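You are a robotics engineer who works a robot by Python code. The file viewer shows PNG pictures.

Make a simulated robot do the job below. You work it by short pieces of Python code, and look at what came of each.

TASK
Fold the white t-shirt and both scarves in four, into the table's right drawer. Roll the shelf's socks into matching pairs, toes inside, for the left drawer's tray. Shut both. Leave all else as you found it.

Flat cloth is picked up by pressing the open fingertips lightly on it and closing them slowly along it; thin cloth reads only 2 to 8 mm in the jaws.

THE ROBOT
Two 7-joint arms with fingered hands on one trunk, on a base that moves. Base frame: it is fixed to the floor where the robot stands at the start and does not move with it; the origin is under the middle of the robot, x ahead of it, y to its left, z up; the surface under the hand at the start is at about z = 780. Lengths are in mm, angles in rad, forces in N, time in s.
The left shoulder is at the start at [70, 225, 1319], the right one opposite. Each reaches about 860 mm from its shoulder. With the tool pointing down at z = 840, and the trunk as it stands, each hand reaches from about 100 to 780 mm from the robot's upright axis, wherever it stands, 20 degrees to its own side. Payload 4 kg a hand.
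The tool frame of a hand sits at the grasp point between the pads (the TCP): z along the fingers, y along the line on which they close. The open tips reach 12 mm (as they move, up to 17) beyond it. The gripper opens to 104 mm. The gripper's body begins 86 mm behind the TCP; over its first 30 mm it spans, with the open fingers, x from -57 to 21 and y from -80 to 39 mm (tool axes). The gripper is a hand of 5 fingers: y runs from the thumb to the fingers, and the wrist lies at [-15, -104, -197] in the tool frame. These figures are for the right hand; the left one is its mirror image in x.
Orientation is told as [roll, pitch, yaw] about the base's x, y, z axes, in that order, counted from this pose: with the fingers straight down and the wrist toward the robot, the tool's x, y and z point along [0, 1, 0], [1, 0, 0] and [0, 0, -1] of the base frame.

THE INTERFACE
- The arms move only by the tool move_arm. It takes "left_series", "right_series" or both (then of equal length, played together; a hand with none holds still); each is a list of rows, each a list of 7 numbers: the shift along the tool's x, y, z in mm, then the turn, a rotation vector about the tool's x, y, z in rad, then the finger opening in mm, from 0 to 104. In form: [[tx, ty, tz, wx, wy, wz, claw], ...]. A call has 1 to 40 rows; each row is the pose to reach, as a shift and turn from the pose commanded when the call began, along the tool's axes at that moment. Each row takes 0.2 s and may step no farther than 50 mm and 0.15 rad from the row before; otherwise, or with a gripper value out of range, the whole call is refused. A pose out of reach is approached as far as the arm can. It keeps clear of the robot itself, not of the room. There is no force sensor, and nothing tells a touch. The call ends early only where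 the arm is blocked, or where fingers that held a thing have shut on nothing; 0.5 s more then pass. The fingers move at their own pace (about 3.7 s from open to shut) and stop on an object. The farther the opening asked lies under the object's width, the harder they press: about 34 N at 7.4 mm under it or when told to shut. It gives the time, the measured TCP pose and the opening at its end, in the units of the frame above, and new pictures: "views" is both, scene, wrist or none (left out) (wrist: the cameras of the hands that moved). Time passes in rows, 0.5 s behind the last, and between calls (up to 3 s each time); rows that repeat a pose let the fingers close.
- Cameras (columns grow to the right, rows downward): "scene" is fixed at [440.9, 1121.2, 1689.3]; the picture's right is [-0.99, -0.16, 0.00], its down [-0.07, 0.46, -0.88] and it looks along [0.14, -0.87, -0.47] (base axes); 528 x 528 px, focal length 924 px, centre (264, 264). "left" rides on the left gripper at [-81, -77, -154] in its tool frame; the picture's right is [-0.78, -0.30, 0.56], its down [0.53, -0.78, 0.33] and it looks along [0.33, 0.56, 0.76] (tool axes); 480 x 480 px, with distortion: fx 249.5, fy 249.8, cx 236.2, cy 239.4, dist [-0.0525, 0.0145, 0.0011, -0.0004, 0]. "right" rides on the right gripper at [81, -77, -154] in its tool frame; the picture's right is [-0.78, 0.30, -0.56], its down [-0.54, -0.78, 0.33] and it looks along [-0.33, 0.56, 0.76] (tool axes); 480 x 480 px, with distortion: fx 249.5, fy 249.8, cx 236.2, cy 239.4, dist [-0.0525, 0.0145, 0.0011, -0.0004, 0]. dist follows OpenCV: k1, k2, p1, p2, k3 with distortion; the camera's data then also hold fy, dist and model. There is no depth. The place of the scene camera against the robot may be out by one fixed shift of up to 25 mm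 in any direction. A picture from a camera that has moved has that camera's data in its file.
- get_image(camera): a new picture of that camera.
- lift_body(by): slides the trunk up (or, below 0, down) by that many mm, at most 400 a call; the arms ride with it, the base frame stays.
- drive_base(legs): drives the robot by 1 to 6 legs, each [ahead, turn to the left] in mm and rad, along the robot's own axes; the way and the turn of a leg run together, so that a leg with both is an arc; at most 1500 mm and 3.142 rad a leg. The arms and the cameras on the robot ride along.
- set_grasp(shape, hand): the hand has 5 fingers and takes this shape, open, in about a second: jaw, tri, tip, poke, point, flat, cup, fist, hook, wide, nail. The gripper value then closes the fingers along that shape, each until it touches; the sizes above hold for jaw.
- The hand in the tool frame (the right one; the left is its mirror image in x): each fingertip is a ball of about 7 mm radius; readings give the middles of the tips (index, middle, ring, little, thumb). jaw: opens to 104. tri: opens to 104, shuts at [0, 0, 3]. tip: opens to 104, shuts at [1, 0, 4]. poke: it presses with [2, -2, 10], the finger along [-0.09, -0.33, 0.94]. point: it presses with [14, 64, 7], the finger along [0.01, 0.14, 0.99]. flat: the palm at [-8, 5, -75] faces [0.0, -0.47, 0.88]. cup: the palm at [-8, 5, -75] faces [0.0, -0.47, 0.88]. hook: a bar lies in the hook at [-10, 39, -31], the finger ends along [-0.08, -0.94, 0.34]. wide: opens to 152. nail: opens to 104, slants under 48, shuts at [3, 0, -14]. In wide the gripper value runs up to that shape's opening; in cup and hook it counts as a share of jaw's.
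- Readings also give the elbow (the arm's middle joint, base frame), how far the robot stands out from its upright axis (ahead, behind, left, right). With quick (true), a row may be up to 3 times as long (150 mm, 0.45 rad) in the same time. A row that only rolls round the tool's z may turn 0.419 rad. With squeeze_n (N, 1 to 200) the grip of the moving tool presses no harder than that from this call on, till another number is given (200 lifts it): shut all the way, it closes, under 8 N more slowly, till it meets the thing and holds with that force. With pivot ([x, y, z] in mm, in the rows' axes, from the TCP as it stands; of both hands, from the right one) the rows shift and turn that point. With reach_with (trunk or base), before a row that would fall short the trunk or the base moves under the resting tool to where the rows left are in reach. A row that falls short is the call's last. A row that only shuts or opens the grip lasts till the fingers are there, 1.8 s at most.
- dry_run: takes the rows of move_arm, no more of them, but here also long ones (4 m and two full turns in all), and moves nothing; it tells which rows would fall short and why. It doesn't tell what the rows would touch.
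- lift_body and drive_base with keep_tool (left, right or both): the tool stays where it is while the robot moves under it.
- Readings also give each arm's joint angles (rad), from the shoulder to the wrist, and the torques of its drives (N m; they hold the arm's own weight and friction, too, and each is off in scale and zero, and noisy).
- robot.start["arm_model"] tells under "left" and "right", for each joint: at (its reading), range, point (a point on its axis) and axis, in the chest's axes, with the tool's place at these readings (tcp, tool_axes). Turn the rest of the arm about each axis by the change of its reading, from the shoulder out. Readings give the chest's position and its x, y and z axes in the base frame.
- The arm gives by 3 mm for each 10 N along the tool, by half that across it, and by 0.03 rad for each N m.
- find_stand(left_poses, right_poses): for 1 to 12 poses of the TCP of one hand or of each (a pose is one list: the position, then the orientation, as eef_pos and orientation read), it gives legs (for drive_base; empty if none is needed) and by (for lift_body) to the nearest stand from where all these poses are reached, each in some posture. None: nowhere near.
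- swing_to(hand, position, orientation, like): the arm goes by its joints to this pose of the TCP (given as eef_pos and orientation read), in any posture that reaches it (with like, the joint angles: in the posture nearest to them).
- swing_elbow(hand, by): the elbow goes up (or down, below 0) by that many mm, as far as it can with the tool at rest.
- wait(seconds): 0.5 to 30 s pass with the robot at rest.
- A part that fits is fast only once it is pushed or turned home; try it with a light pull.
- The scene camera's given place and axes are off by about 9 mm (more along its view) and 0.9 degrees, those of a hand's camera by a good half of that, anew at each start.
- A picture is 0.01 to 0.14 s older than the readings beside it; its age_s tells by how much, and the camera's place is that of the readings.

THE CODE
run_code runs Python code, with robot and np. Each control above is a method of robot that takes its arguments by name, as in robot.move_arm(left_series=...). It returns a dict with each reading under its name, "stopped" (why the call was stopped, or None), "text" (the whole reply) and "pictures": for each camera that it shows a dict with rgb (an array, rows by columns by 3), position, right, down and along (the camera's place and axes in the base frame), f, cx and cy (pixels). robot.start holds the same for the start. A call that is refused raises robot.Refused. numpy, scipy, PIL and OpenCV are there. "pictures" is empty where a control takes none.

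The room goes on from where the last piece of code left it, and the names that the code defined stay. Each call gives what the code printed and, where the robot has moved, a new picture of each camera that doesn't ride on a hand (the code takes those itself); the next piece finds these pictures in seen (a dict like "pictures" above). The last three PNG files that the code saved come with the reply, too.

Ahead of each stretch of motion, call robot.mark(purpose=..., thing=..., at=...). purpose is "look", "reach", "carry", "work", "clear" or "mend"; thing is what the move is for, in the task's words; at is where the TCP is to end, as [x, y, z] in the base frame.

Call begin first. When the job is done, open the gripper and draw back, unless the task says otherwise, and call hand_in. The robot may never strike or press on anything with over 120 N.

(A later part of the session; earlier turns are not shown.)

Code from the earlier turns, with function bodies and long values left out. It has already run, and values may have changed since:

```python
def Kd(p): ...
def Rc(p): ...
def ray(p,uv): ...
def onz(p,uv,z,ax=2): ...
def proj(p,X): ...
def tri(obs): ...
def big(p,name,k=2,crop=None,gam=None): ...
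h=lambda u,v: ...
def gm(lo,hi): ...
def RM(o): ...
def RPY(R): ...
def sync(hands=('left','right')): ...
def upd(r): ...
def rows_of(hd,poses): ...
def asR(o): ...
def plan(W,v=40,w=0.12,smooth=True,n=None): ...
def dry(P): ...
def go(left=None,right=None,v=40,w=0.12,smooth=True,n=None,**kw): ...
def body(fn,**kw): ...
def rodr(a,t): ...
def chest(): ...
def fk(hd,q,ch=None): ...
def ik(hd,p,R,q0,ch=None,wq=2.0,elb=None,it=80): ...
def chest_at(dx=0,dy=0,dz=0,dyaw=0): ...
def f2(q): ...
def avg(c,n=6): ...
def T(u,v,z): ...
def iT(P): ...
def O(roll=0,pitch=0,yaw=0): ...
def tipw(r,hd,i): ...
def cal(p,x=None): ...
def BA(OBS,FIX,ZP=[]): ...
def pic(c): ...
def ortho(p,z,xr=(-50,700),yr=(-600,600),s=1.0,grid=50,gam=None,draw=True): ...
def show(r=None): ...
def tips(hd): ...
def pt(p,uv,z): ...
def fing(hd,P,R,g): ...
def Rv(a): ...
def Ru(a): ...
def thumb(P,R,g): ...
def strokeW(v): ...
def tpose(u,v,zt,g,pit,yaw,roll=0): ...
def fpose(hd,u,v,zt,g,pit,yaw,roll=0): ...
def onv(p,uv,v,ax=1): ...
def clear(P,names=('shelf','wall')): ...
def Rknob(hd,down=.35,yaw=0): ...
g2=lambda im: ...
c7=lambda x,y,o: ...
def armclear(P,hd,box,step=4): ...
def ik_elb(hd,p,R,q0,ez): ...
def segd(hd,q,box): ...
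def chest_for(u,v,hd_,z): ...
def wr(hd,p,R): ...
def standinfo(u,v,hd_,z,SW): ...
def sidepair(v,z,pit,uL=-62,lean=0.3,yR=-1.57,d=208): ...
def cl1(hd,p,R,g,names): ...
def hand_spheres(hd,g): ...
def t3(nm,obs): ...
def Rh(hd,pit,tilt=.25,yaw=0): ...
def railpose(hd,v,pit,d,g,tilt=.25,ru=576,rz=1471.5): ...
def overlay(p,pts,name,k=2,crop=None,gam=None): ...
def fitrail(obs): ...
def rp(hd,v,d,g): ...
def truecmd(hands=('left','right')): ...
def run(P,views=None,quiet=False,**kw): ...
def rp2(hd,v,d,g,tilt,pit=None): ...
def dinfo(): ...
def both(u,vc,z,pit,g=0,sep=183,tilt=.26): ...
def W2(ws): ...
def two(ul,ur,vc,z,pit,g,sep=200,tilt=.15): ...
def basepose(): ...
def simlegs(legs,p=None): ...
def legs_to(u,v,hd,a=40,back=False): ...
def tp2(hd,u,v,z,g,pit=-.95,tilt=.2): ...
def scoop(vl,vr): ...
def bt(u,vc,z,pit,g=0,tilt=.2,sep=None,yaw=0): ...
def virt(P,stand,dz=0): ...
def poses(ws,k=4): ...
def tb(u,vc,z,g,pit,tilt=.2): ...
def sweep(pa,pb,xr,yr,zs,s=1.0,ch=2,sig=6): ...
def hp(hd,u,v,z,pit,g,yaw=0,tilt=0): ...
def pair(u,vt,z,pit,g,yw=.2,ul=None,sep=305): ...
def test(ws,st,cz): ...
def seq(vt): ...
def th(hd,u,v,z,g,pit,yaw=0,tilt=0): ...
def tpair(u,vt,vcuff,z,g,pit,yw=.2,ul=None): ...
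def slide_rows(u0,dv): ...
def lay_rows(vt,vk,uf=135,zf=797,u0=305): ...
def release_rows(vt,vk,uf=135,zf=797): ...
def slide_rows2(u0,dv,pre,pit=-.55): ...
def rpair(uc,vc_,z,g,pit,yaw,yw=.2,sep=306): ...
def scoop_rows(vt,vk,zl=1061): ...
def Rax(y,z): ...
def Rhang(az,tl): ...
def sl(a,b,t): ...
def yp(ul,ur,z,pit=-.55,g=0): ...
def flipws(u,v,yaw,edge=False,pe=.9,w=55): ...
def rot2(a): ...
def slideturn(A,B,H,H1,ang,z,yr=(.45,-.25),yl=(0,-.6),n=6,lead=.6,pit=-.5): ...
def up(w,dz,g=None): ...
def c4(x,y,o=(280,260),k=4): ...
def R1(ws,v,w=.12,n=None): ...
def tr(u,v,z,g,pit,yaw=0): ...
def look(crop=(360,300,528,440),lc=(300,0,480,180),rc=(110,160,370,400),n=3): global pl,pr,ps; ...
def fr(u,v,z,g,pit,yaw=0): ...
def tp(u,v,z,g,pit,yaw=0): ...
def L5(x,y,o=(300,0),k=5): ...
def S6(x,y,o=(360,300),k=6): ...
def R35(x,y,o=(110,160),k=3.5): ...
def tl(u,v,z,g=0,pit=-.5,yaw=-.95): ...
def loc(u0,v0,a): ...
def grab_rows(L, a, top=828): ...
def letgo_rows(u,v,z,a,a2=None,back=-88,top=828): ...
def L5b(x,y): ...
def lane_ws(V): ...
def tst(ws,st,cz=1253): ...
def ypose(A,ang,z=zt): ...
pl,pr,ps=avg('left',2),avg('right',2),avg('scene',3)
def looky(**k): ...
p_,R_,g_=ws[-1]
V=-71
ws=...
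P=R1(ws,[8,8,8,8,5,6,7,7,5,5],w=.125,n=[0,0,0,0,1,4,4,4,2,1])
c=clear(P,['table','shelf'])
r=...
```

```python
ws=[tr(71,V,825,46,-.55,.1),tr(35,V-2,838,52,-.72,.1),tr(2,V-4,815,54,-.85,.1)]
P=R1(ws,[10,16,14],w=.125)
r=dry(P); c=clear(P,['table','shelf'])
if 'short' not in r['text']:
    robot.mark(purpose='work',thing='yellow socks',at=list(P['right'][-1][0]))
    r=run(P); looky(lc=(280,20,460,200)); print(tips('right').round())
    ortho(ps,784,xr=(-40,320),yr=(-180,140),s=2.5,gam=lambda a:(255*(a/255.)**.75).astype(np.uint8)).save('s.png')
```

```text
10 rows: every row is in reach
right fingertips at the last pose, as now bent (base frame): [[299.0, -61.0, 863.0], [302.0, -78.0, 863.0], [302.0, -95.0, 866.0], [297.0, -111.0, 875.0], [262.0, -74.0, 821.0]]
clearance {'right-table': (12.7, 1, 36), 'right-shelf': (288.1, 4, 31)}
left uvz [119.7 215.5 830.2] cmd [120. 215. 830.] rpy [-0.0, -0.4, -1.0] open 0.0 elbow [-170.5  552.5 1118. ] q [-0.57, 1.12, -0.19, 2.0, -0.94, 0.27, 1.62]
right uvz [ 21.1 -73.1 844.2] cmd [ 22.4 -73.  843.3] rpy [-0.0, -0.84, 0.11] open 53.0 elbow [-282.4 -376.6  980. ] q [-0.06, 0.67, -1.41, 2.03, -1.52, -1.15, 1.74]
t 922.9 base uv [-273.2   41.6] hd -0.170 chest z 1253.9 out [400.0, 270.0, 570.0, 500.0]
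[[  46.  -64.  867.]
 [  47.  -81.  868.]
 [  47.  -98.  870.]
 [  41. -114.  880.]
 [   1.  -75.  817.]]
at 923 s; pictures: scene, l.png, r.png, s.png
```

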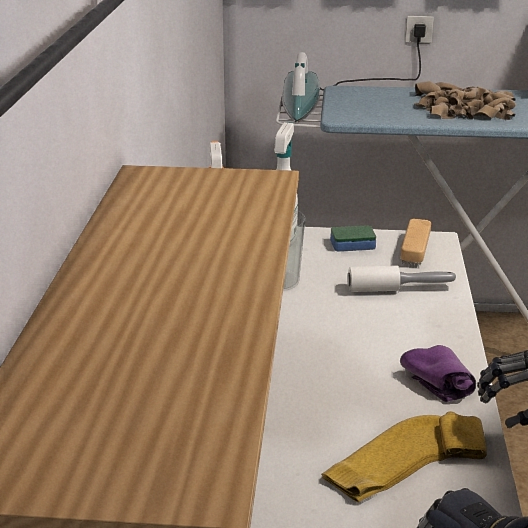

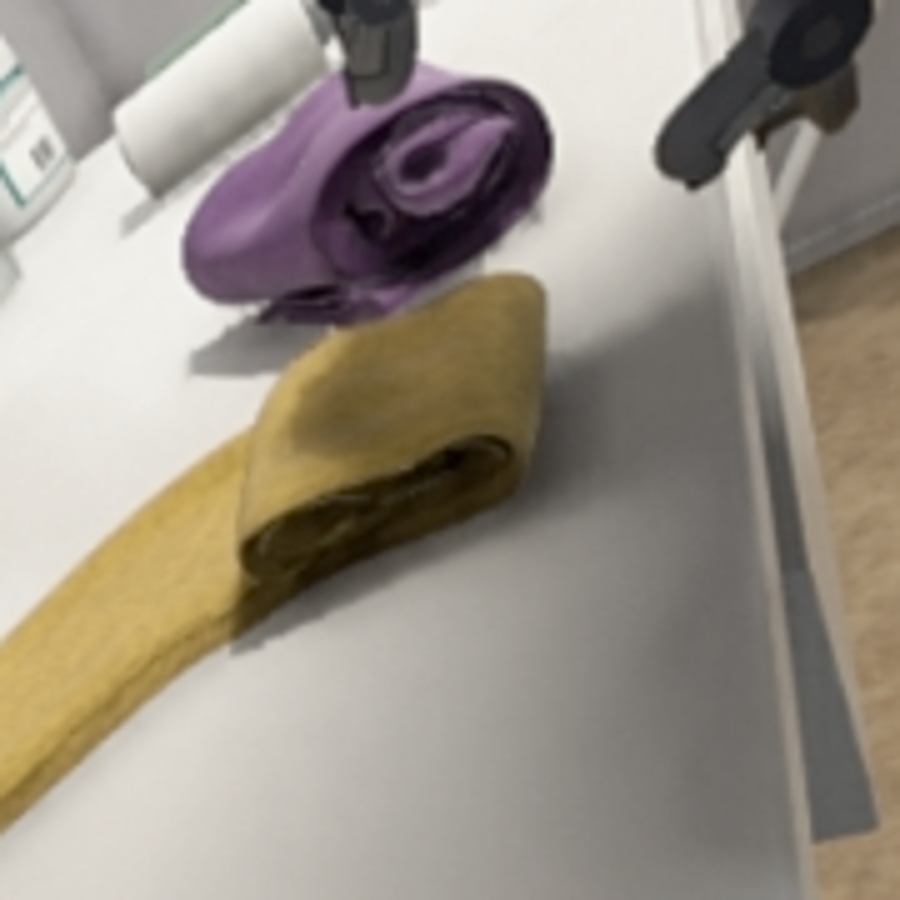

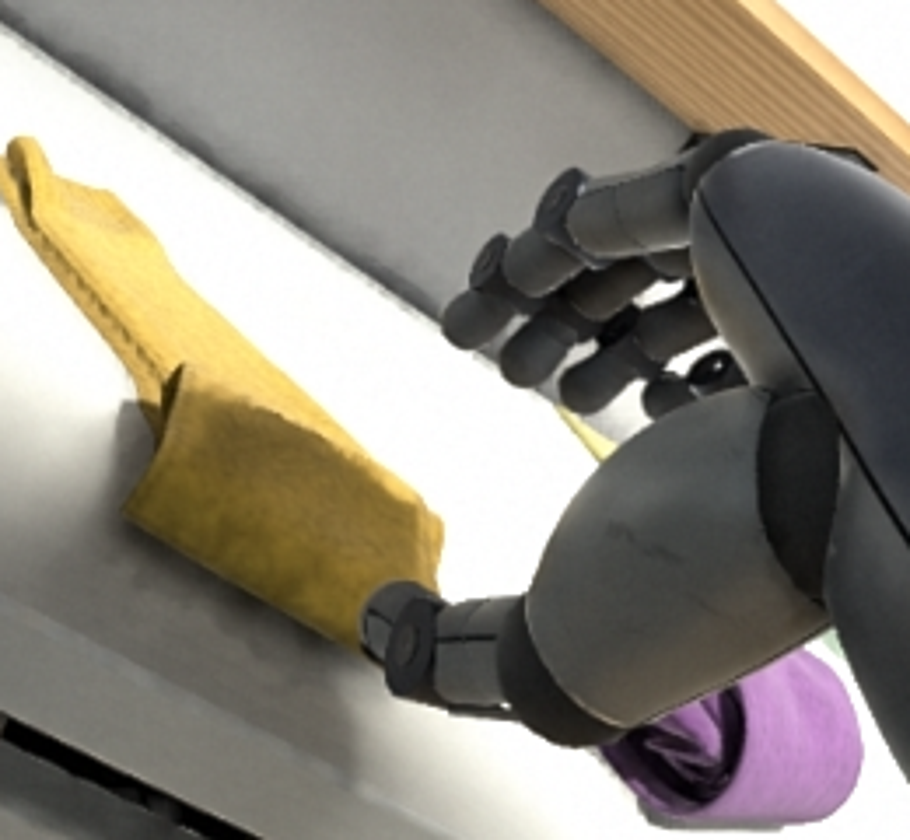

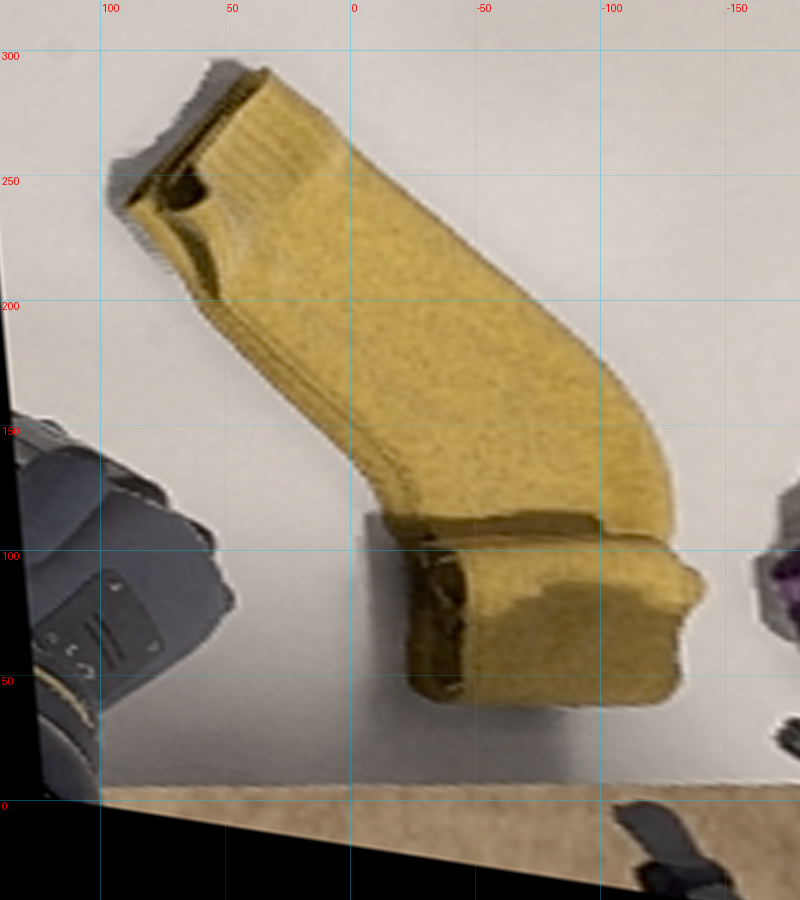

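```python
V=-67
ws=[fr(74,V,825,56,-.1),fr(74,V,793,58,.3),fr(74,V,793,58,.3),fr(14,V,793,60,.25),fr(14,V,793,60,-.4),fr(14,V,793,40,-.8),fr(14,V,793,25,-.92),fr(14,V,795,15,-.72),tr(-5,V,786,10,-.68),tr(-2,V,789,6,-.68)]
p_,R_,g_=ws[-1]; ws+=[(p_,R_,0),(p_,R_,0)]
P=R1(ws,[14,10,5,9,9,8,6,6,6,6,6,6],w=.135,n=[0,0,1,0,0,4,3,3,2,2,2,2])
r=dry(P); c=clear(P,['table','drawerR'])
print([ (iT(p+R@np.array([0,-(g/2+7.8),3.3]))[[0,2]].round().tolist()) for p,R,g in P['right'][::3]])
```

```text
40 rows: every row is in reach
right fingertips at the last pose, as now bent (base frame): [[288.0, -58.0, 817.0], [290.0, -76.0, 817.0], [288.0, -93.0, 821.0], [284.0, -108.0, 832.0], [235.0, -69.0, 776.0]]
clearance {'right-table': (-1.6, 33, 36), 'right-drawerR': (10.5, 29, 36)}
[[2.0, 816.0], [3.0, 818.0], [4.0, 816.0], [4.0, 815.0], [-23.0, 814.0], [-56.0, 813.0], [-59.0, 791.0], [-54.0, 763.0], [-30.0, 755.0], [-13.0, 759.0], [-10.0, 772.0], [-5.0, 786.0], [-1.0, 790.0], [0.0, 791.0]]
at 923 s; pictures: scene
```

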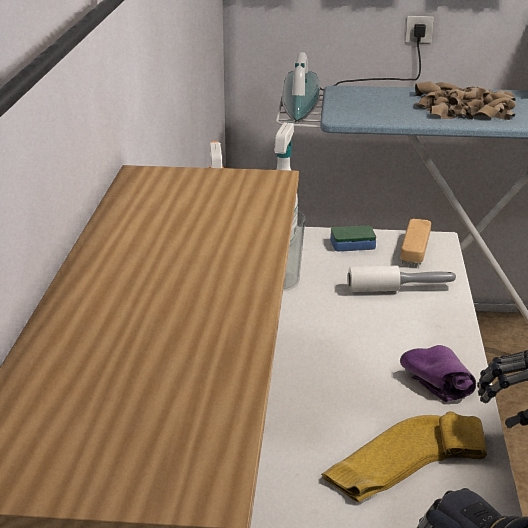

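```python
robot.mark(purpose='work',thing='yellow socks',at=list(P['right'][-1][0]))
r=run(P); looky(); print(tips('right').round())
```

```text
left uvz [119.8 215.5 830.1] cmd [120. 215. 830.] rpy [-0.0, -0.4, -1.0] open 0.0 elbow [-170.5  552.5 1118. ] q [-0.57, 1.12, -0.19, 2.0, -0.94, 0.26, 1.62]
right uvz [  3.5 -67.2 799.1] cmd [  4.3 -67.  798.4] rpy [-0.01, -0.68, 0.0] open 7.0 elbow [-297.2 -346.4  965. ] q [-0.12, 0.57, -1.38, 1.96, -1.39, -1.21, 1.66]
t 931.2 base uv [-273.2   41.6] hd -0.170 chest z 1253.6 out [400.0, 270.0, 570.0, 480.0]
[[  17.  -61.  803.]
 [  18.  -79.  805.]
 [   9.  -95.  802.]
 [   3. -110.  814.]
 [  -0.  -67.  796.]]
at 931 s; pictures: scene, l.png, r.png, s.png
```

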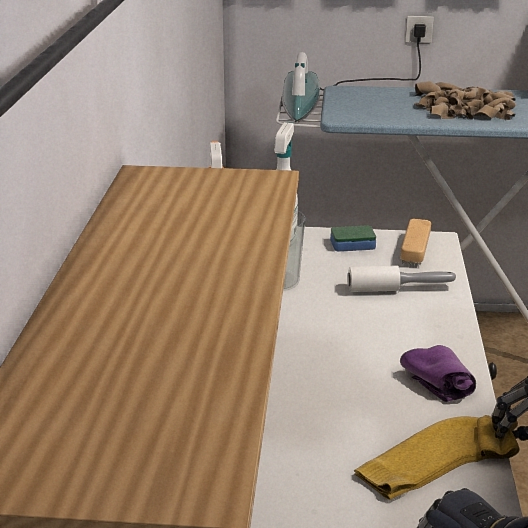

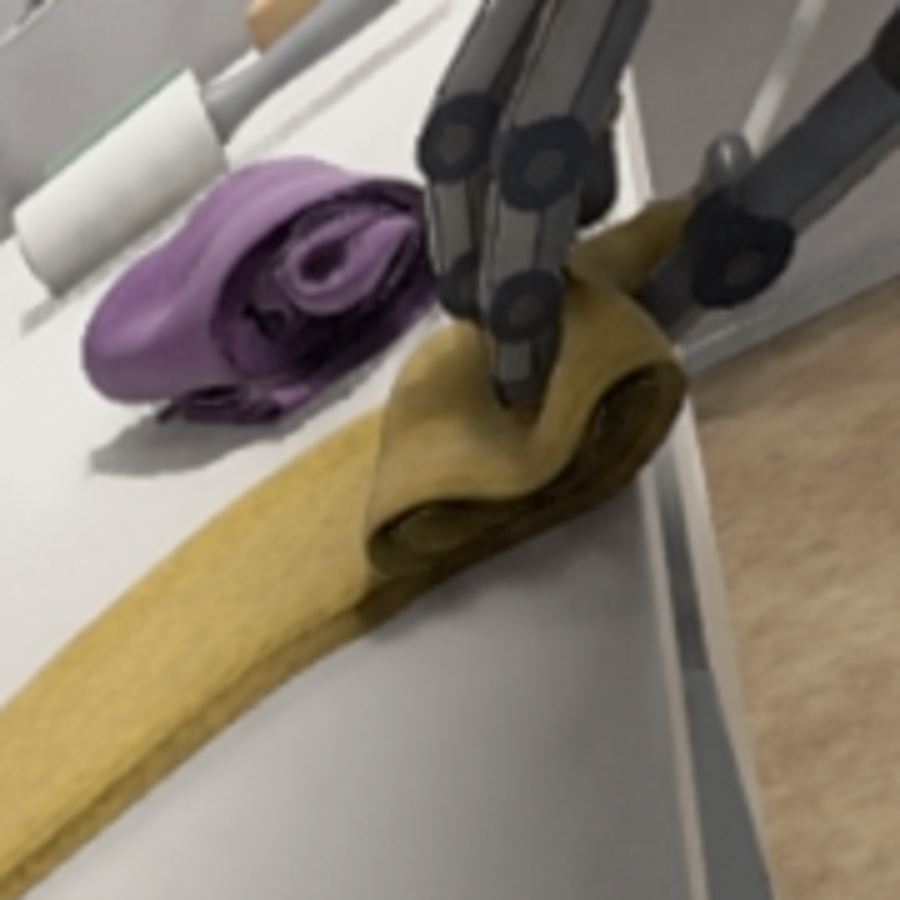

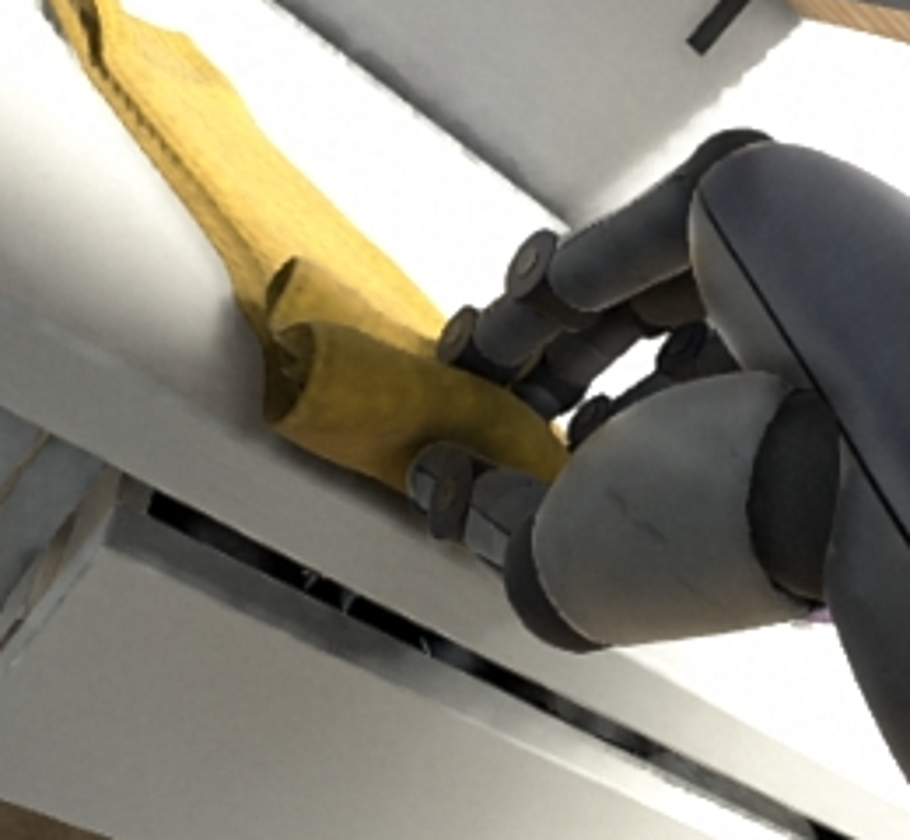

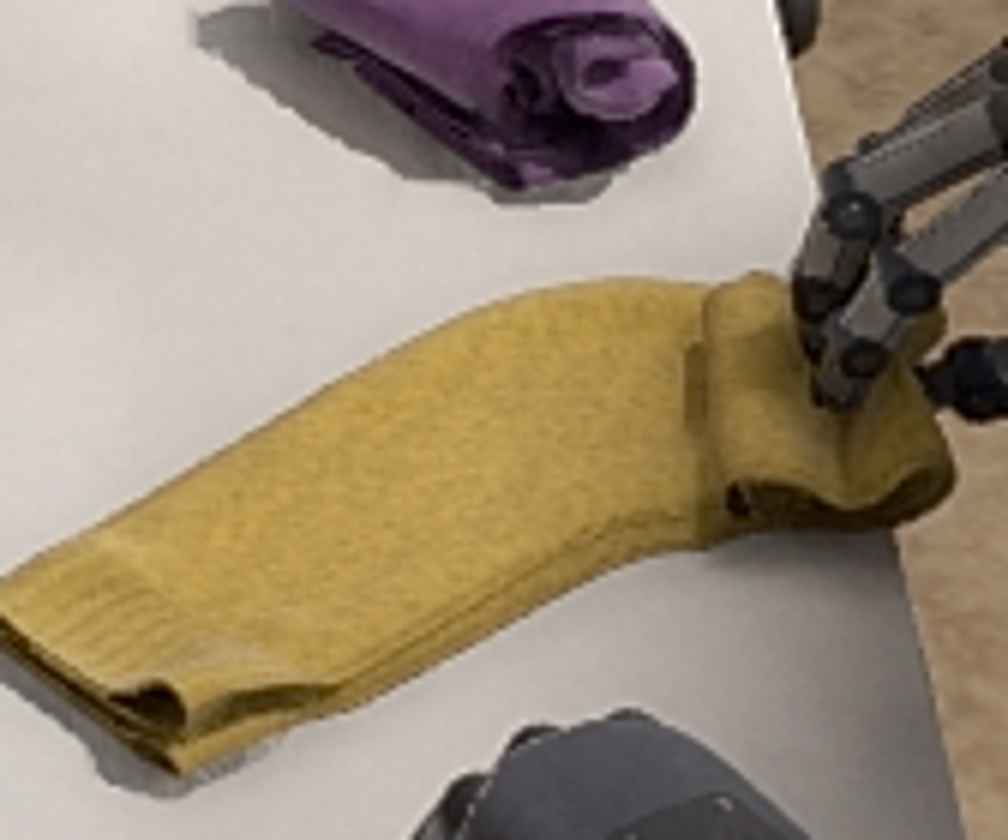

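```python
ws=[tp(10,-67,822,0,-.25,.04),tp(36,-64,839,0,.2,.18),tp(68,-58,832,0,.62,.35),tp(85,-53,812,0,.88,.45),tp(85,-53,812,0,.88,.45)]
P=R1(ws,[8,9,9,8,5],w=.125,n=[0,0,0,0,1])
r=dry(P); c=clear(P,['table','shelf'])
if 'short' not in r['text']:
    robot.mark(purpose='work',thing='yellow socks',at=list(P['right'][-1][0]))
    r=run(P); looky(lc=(280,20,460,200)); print(tips('right').round())
```

```text
16 rows: every row is in reach
right fingertips at the last pose, as now bent (base frame): [[339.0, -38.0, 799.0], [350.0, -54.0, 799.0], [356.0, -69.0, 806.0], [373.0, -76.0, 814.0], [335.0, -48.0, 816.0]]
clearance {'right-table': (9.9, 1, 36), 'right-shelf': (148.0, 15, 53)}
left uvz [119.9 215.5 830.1] cmd [120. 215. 830.] rpy [-0.0, -0.4, -1.0] open 0.0 elbow [-169.5  552.5 1118. ] q [-0.57, 1.12, -0.19, 2.0, -0.94, 0.26, 1.62]
right uvz [ 83.5 -53.4 812.9] cmd [ 85. -53. 812.] rpy [0.0, 0.89, 0.46] open 3.4 elbow [ -18.3 -253.3 1011. ] q [0.73, 0.12, -1.2, 1.45, 0.83, -1.86, 0.52]
t 935.2 base uv [-273.2   41.6] hd -0.170 chest z 1253.2 out [500.0, 270.0, 570.0, 340.0]
[[ 85. -49. 801.]
 [ 93. -61. 802.]
 [ 98. -77. 810.]
 [114. -85. 816.]
 [ 79. -56. 816.]]
at 935 s; pictures: scene, l.png, r.png, s.png
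```

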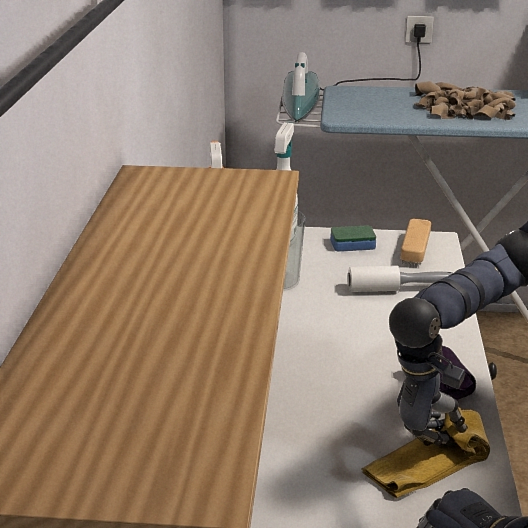

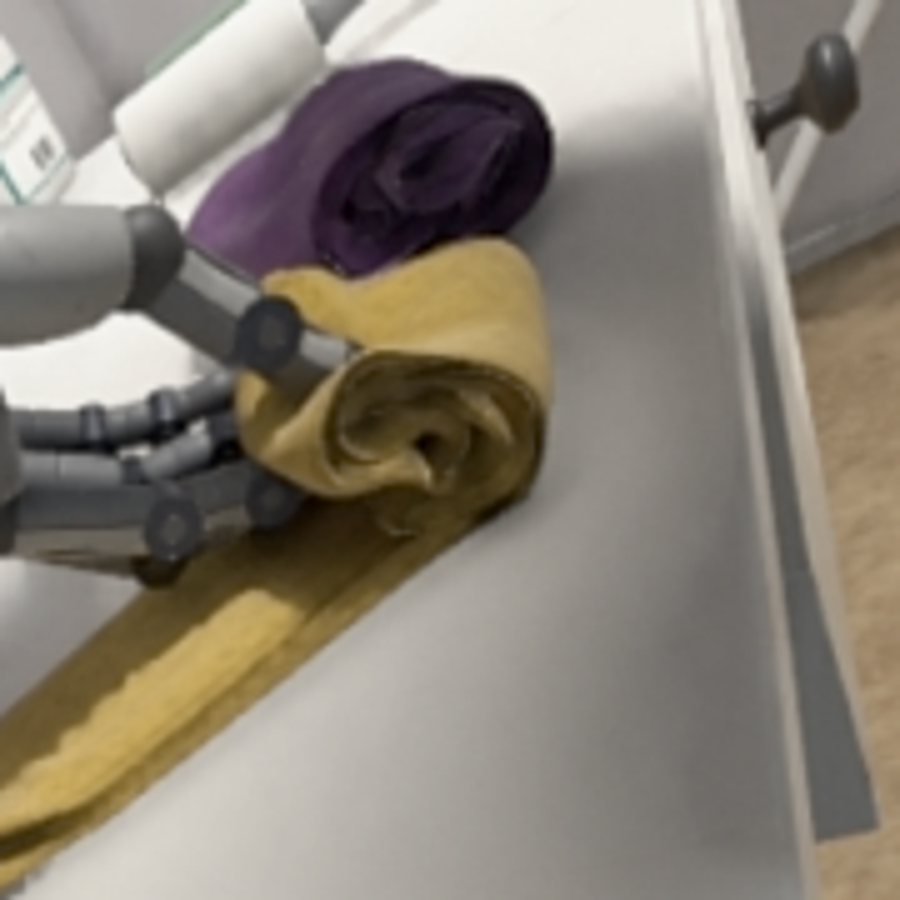

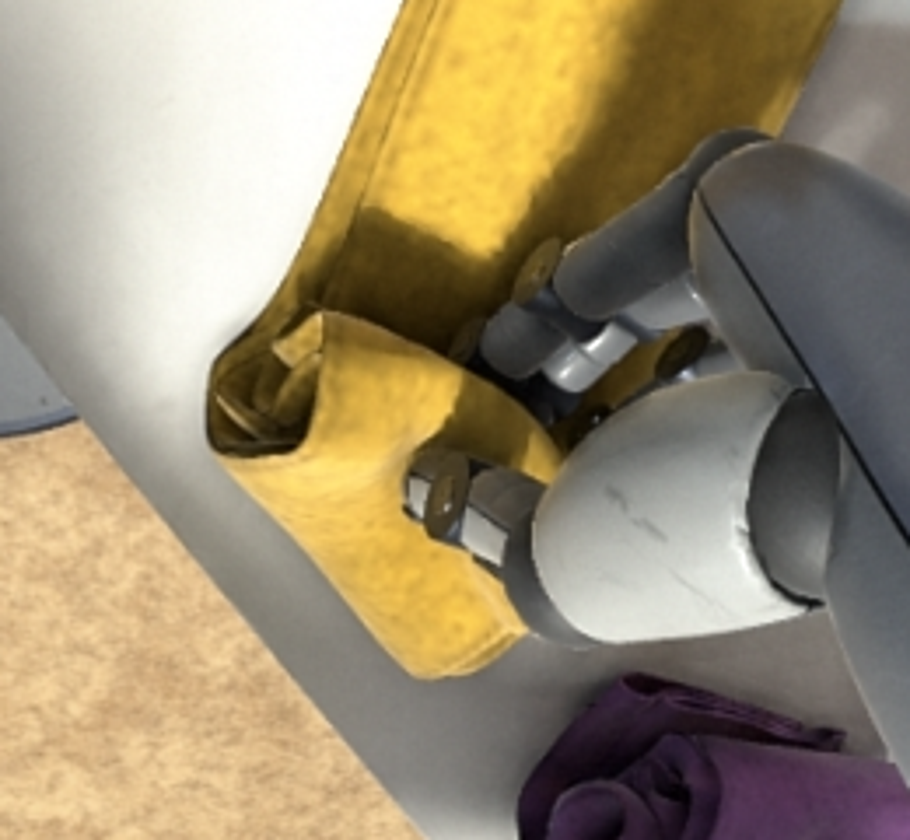

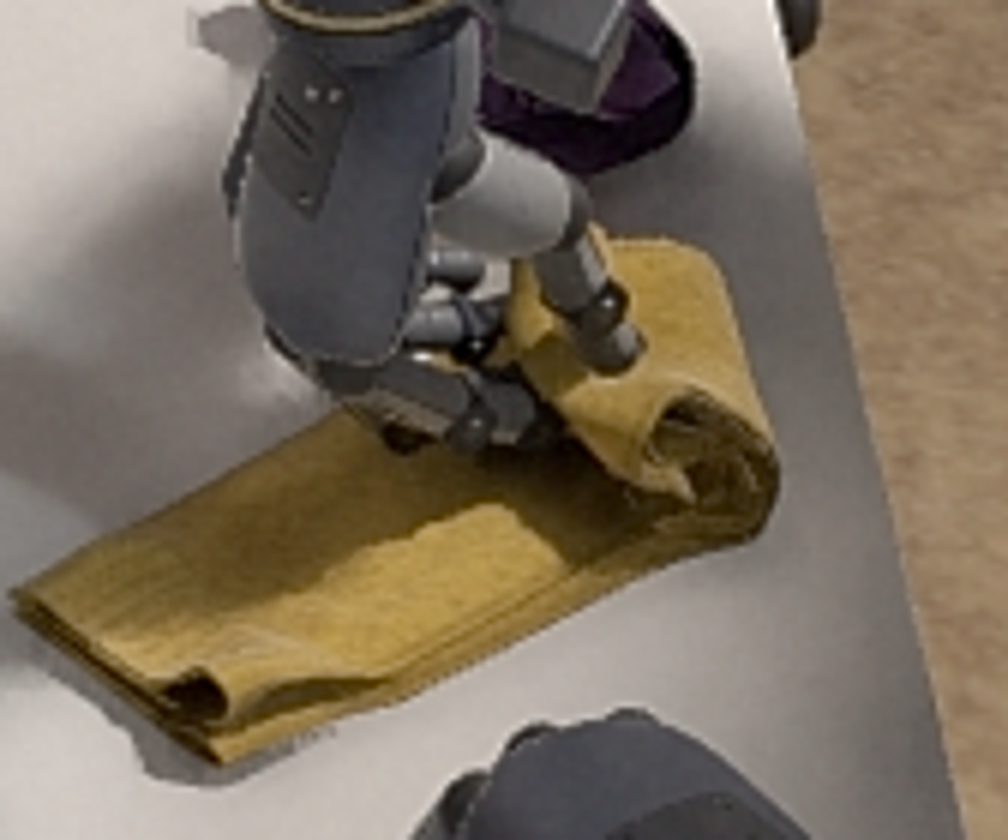

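```python
def letgo_rows(u,v,z,a,a2=None,back=-88,top=828):
    L=loc(u,v,a); a2=a if a2 is None else a2
    return [tr(*L(2),z+1,14,.6,a),tr(*L(8),z-5,30,.25,a),tr(*L(12),z-12,44,-.12,a),tr(*L(12),z-13,46,-.22,a),tr(*L(11),top+10,48,-.4,a),tr(*L(-40),top+22,52,-.65,a2),tr(*L(back),top-3,56,-.85,a2)],[6,6,6,6,12,16,16],[3,4,3,1,0,0,0]
ws,vs,ns=letgo_rows(79,-56,816,.45,a2=.3,back=-82,top=826)
P=R1(ws,vs,w=.125,n=ns)
r=dry(P); c=clear(P,['table','shelf'])
if 'short' not in r['text']:
    robot.mark(purpose='work',thing='yellow socks',at=list(P['right'][-1][0]))
    r=run(P); looky(lc=(280,20,460,200)); print(tips('right').round())
    ortho(ps,784,xr=(-40,320),yr=(-180,140),s=2.5,gam=lambda a:(255*(a/255.)**.75).astype(np.uint8)).save('s.png')
```

```text
21 rows: every row is in reach
right fingertips at the last pose, as now bent (base frame): [[291.0, -76.0, 858.0], [295.0, -90.0, 859.0], [295.0, -109.0, 856.0], [293.0, -124.0, 865.0], [280.0, -83.0, 847.0]]
clearance {'right-table': (10.5, 6, 0), 'right-shelf': (160.5, 1, 53)}
left uvz [119.9 215.6 830. ] cmd [120. 215. 830.] rpy [-0.0, -0.4, -1.0] open 0.0 elbow [-170.5  552.5 1118. ] q [-0.57, 1.12, -0.19, 2.0, -0.94, 0.26, 1.62]
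right uvz [ 25.4 -85.7 853. ] cmd [ 25.4 -85.4 852.1] rpy [0.01, -0.85, 0.3] open 55.1 elbow [-346.2 -384.8 1005. ] q [-0.34, 0.73, -0.99, 2.1, -1.68, -0.66, 1.86]
t 940.5 base uv [-273.2   41.6] hd -0.170 chest z 1253.4 out [400.0, 270.0, 570.0, 530.0]
[[  49.  -72.  877.]
 [  54.  -88.  876.]
 [  56. -105.  880.]
 [  53. -122.  889.]
 [   5.  -92.  825.]]
at 941 s; pictures: scene, l.png, r.png, s.png
```

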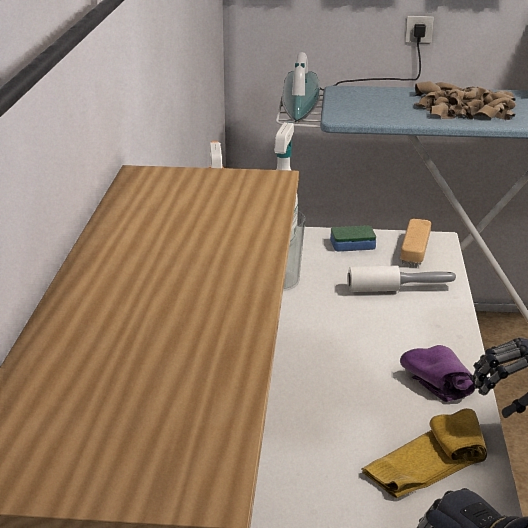

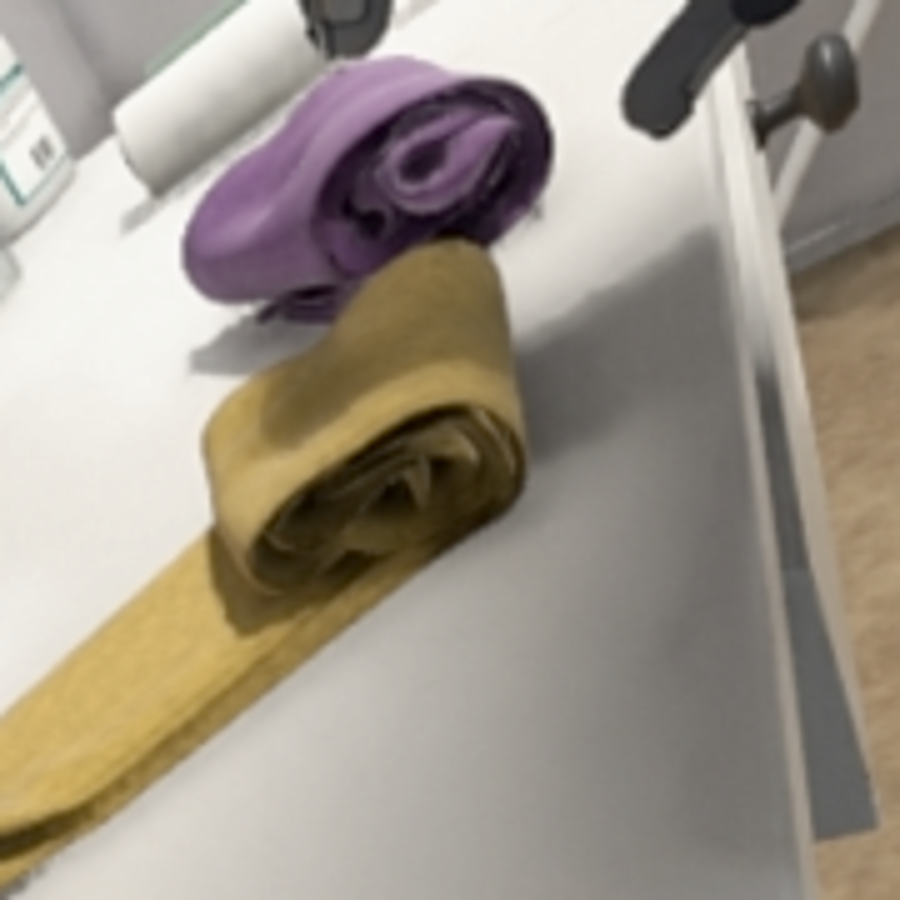

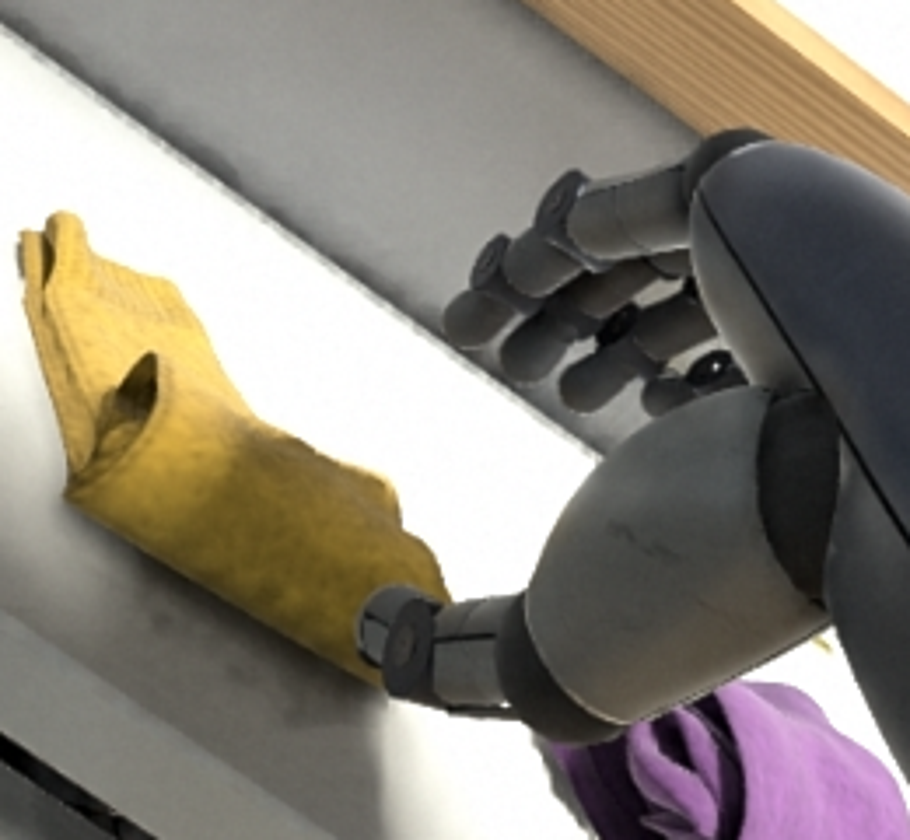

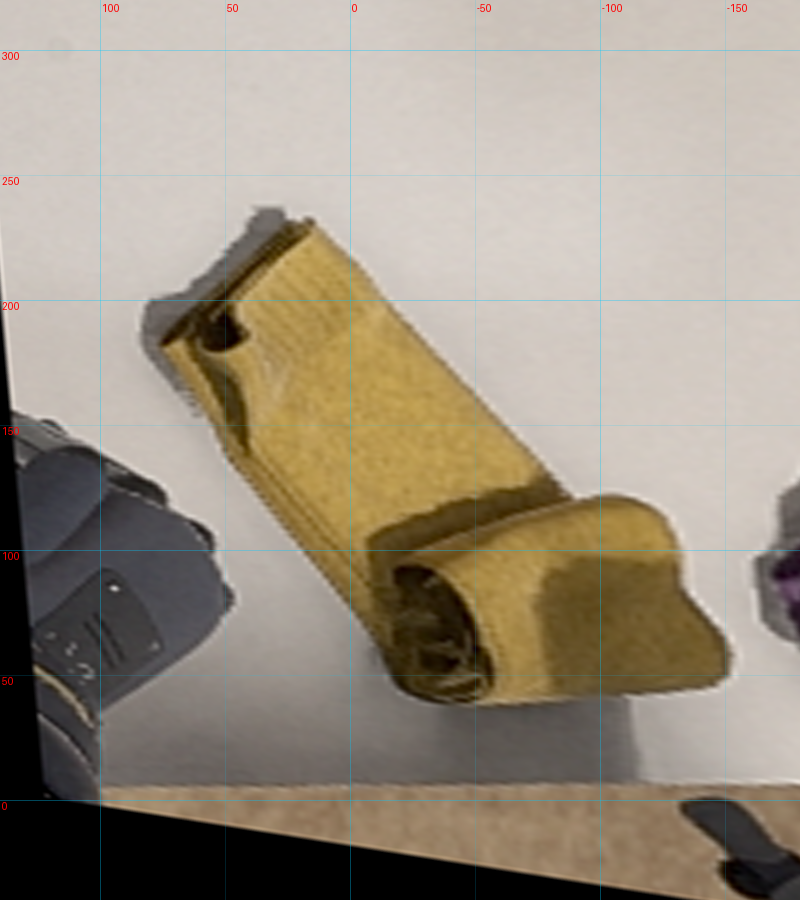

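```python
L=loc(39,-65,.12)
ws,vs,ns=grab_rows(L,.12,top=816)
P=R1(ws,vs,w=.125,n=ns)
r=dry(P); c=clear(P,['table','drawerR'])
if 'short' not in r['text'] and c['right-table'][0]>-3:
    robot.mark(purpose='work',thing='yellow socks',at=list(P['right'][-1][0]))
    r=run(P); looky(lc=(280,20,460,200)); print(tips('right').round())
```

```text
20 rows: every row is in reach
right fingertips at the last pose, as now bent (base frame): [[335.0, -48.0, 821.0], [338.0, -65.0, 821.0], [338.0, -82.0, 824.0], [334.0, -98.0, 833.0], [290.0, -63.0, 769.0]]
clearance {'right-table': (-2.4, 15, 36), 'right-drawerR': (27.6, 15, 36)}
left uvz [119.7 215.6 830.1] cmd [120. 215. 830.] rpy [-0.0, -0.4, -1.0] open 0.0 elbow [-170.5  552.5 1118. ] q [-0.57, 1.12, -0.19, 2.0, -0.94, 0.26, 1.62]
right uvz [ 54.6 -63.  798.7] cmd [ 55.2 -63.  796.9] rpy [-0.01, -0.84, 0.13] open 7.8 elbow [-336.8 -314.3  960. ] q [-0.29, 0.48, -1.0, 1.83, -1.75, -0.79, 1.87]
t 944.8 base uv [-273.2   41.6] hd -0.169 chest z 1253.4 out [400.0, 270.0, 570.0, 460.0]
[[  67.  -61.  807.]
 [  68.  -72.  806.]
 [  64.  -90.  805.]
 [  57. -105.  813.]
 [  52.  -65.  796.]]
at 945 s; pictures: scene, l.png, r.png, s.png
```

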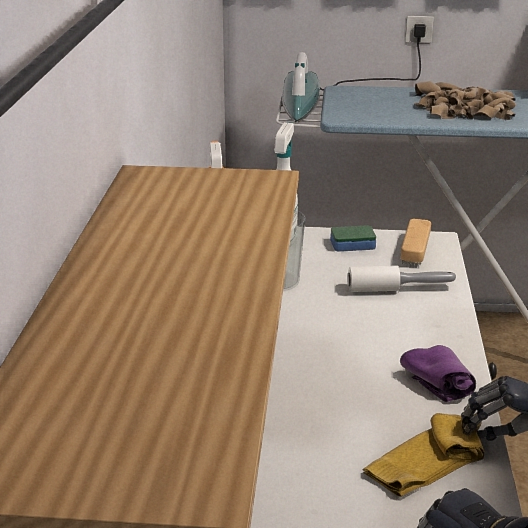

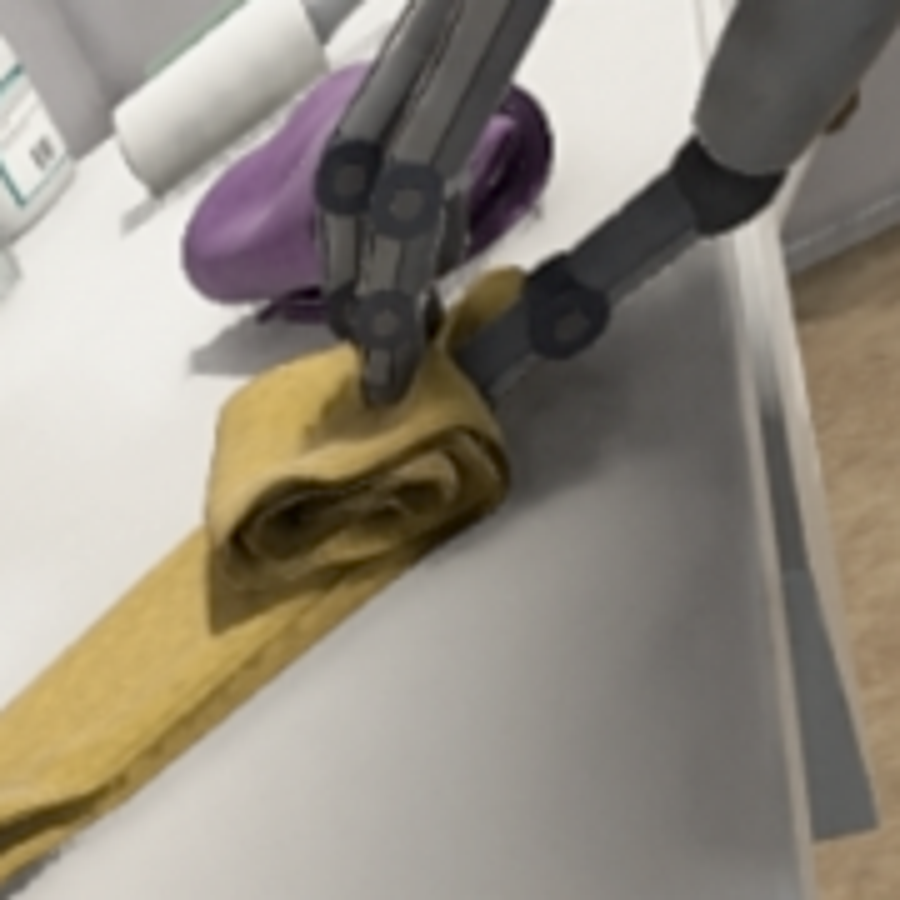

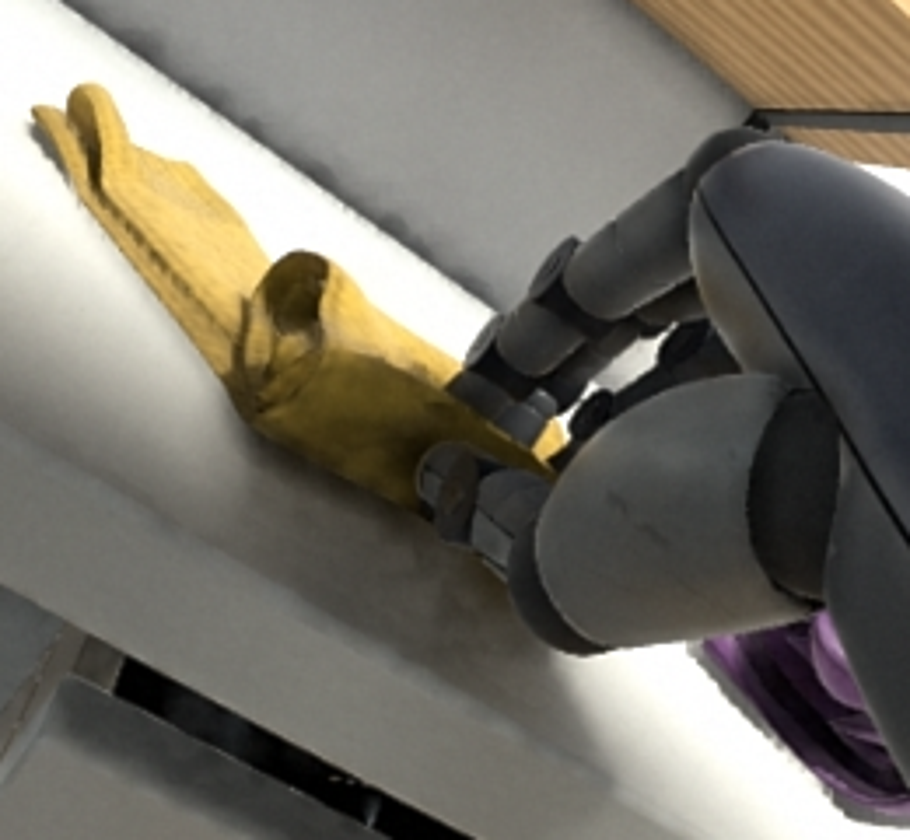

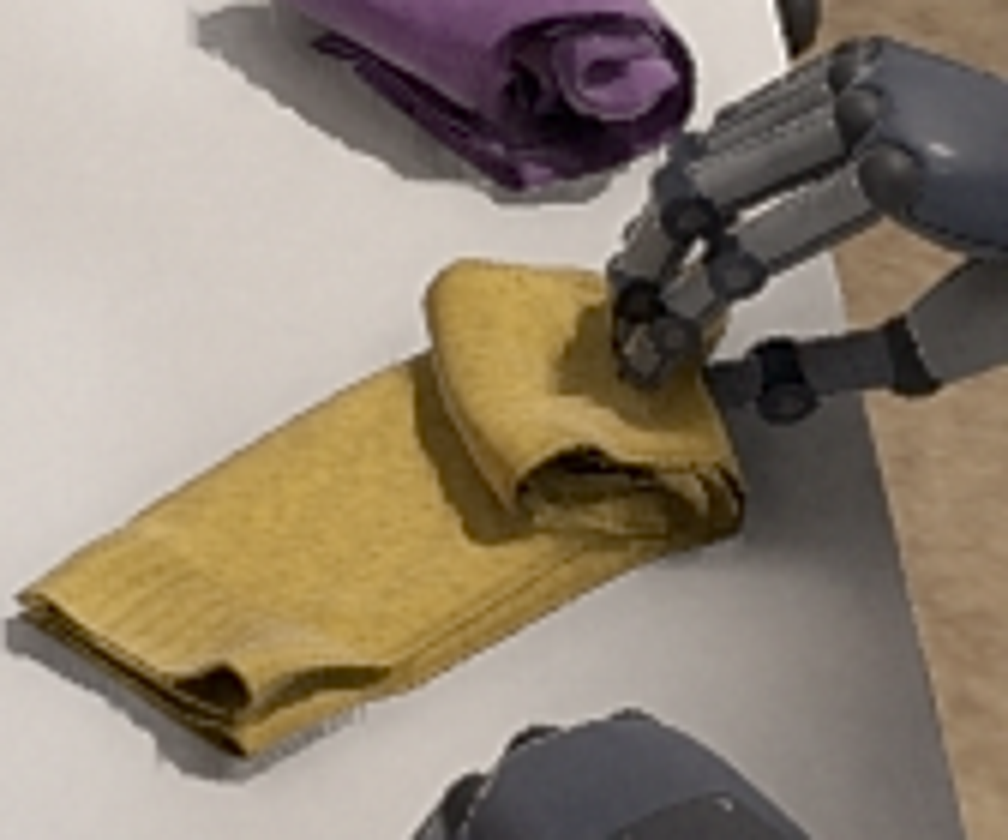

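```python
ws=[tp(36,-76,807,0,-.7,.2),tp(24,-89,827,0,-.3,.32),tp(48,-77,849,0,.15,.48),tp(86,-56,846,0,.6,.66),tp(108,-43,824,0,.85,.78),tp(111,-41,811,0,.86,.78)]
ws.append(ws[-1])
P=R1(ws,[8,8,10,10,9,6,5],w=.125,n=[0,0,0,0,0,0,1])
r=dry(P); c=clear(P,['table','shelf'])
if 'short' not in r['text']:
    robot.mark(purpose='work',thing='yellow socks',at=list(P['right'][-1][0]))
    r=run(P); looky(lc=(280,20,460,200)); print(tips('right').round())
```

```text
22 rows: every row is in reach
right fingertips at the last pose, as now bent (base frame): [[367.0, -27.0, 798.0], [376.0, -36.0, 799.0], [388.0, -48.0, 805.0], [406.0, -50.0, 812.0], [362.0, -35.0, 814.0]]
clearance {'right-table': (2.4, 1, 36), 'right-shelf': (137.5, 22, 53)}
left uvz [119.9 215.5 830. ] cmd [120. 215. 830.] rpy [-0.0, -0.4, -1.0] open 0.0 elbow [-170.5  552.5 1118. ] q [-0.57, 1.12, -0.2, 2.0, -0.94, 0.27, 1.62]
right uvz [110.5 -41.5 812. ] cmd [111. -41. 811.] rpy [0.0, 0.87, 0.78] open 2.7 elbow [  16.4 -231.9 1043. ] q [0.88, 0.04, -1.38, 1.32, 0.92, -1.76, 0.27]
t 950.0 base uv [-273.2   41.6] hd -0.170 chest z 1253.9 out [500.0, 270.0, 570.0, 310.0]
[[109. -35. 800.]
 [120. -46. 802.]
 [130. -60. 809.]
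 [150. -63. 815.]
 [105. -41. 814.]]
at 950 s; pictures: scene, l.png, r.png, s.png
```

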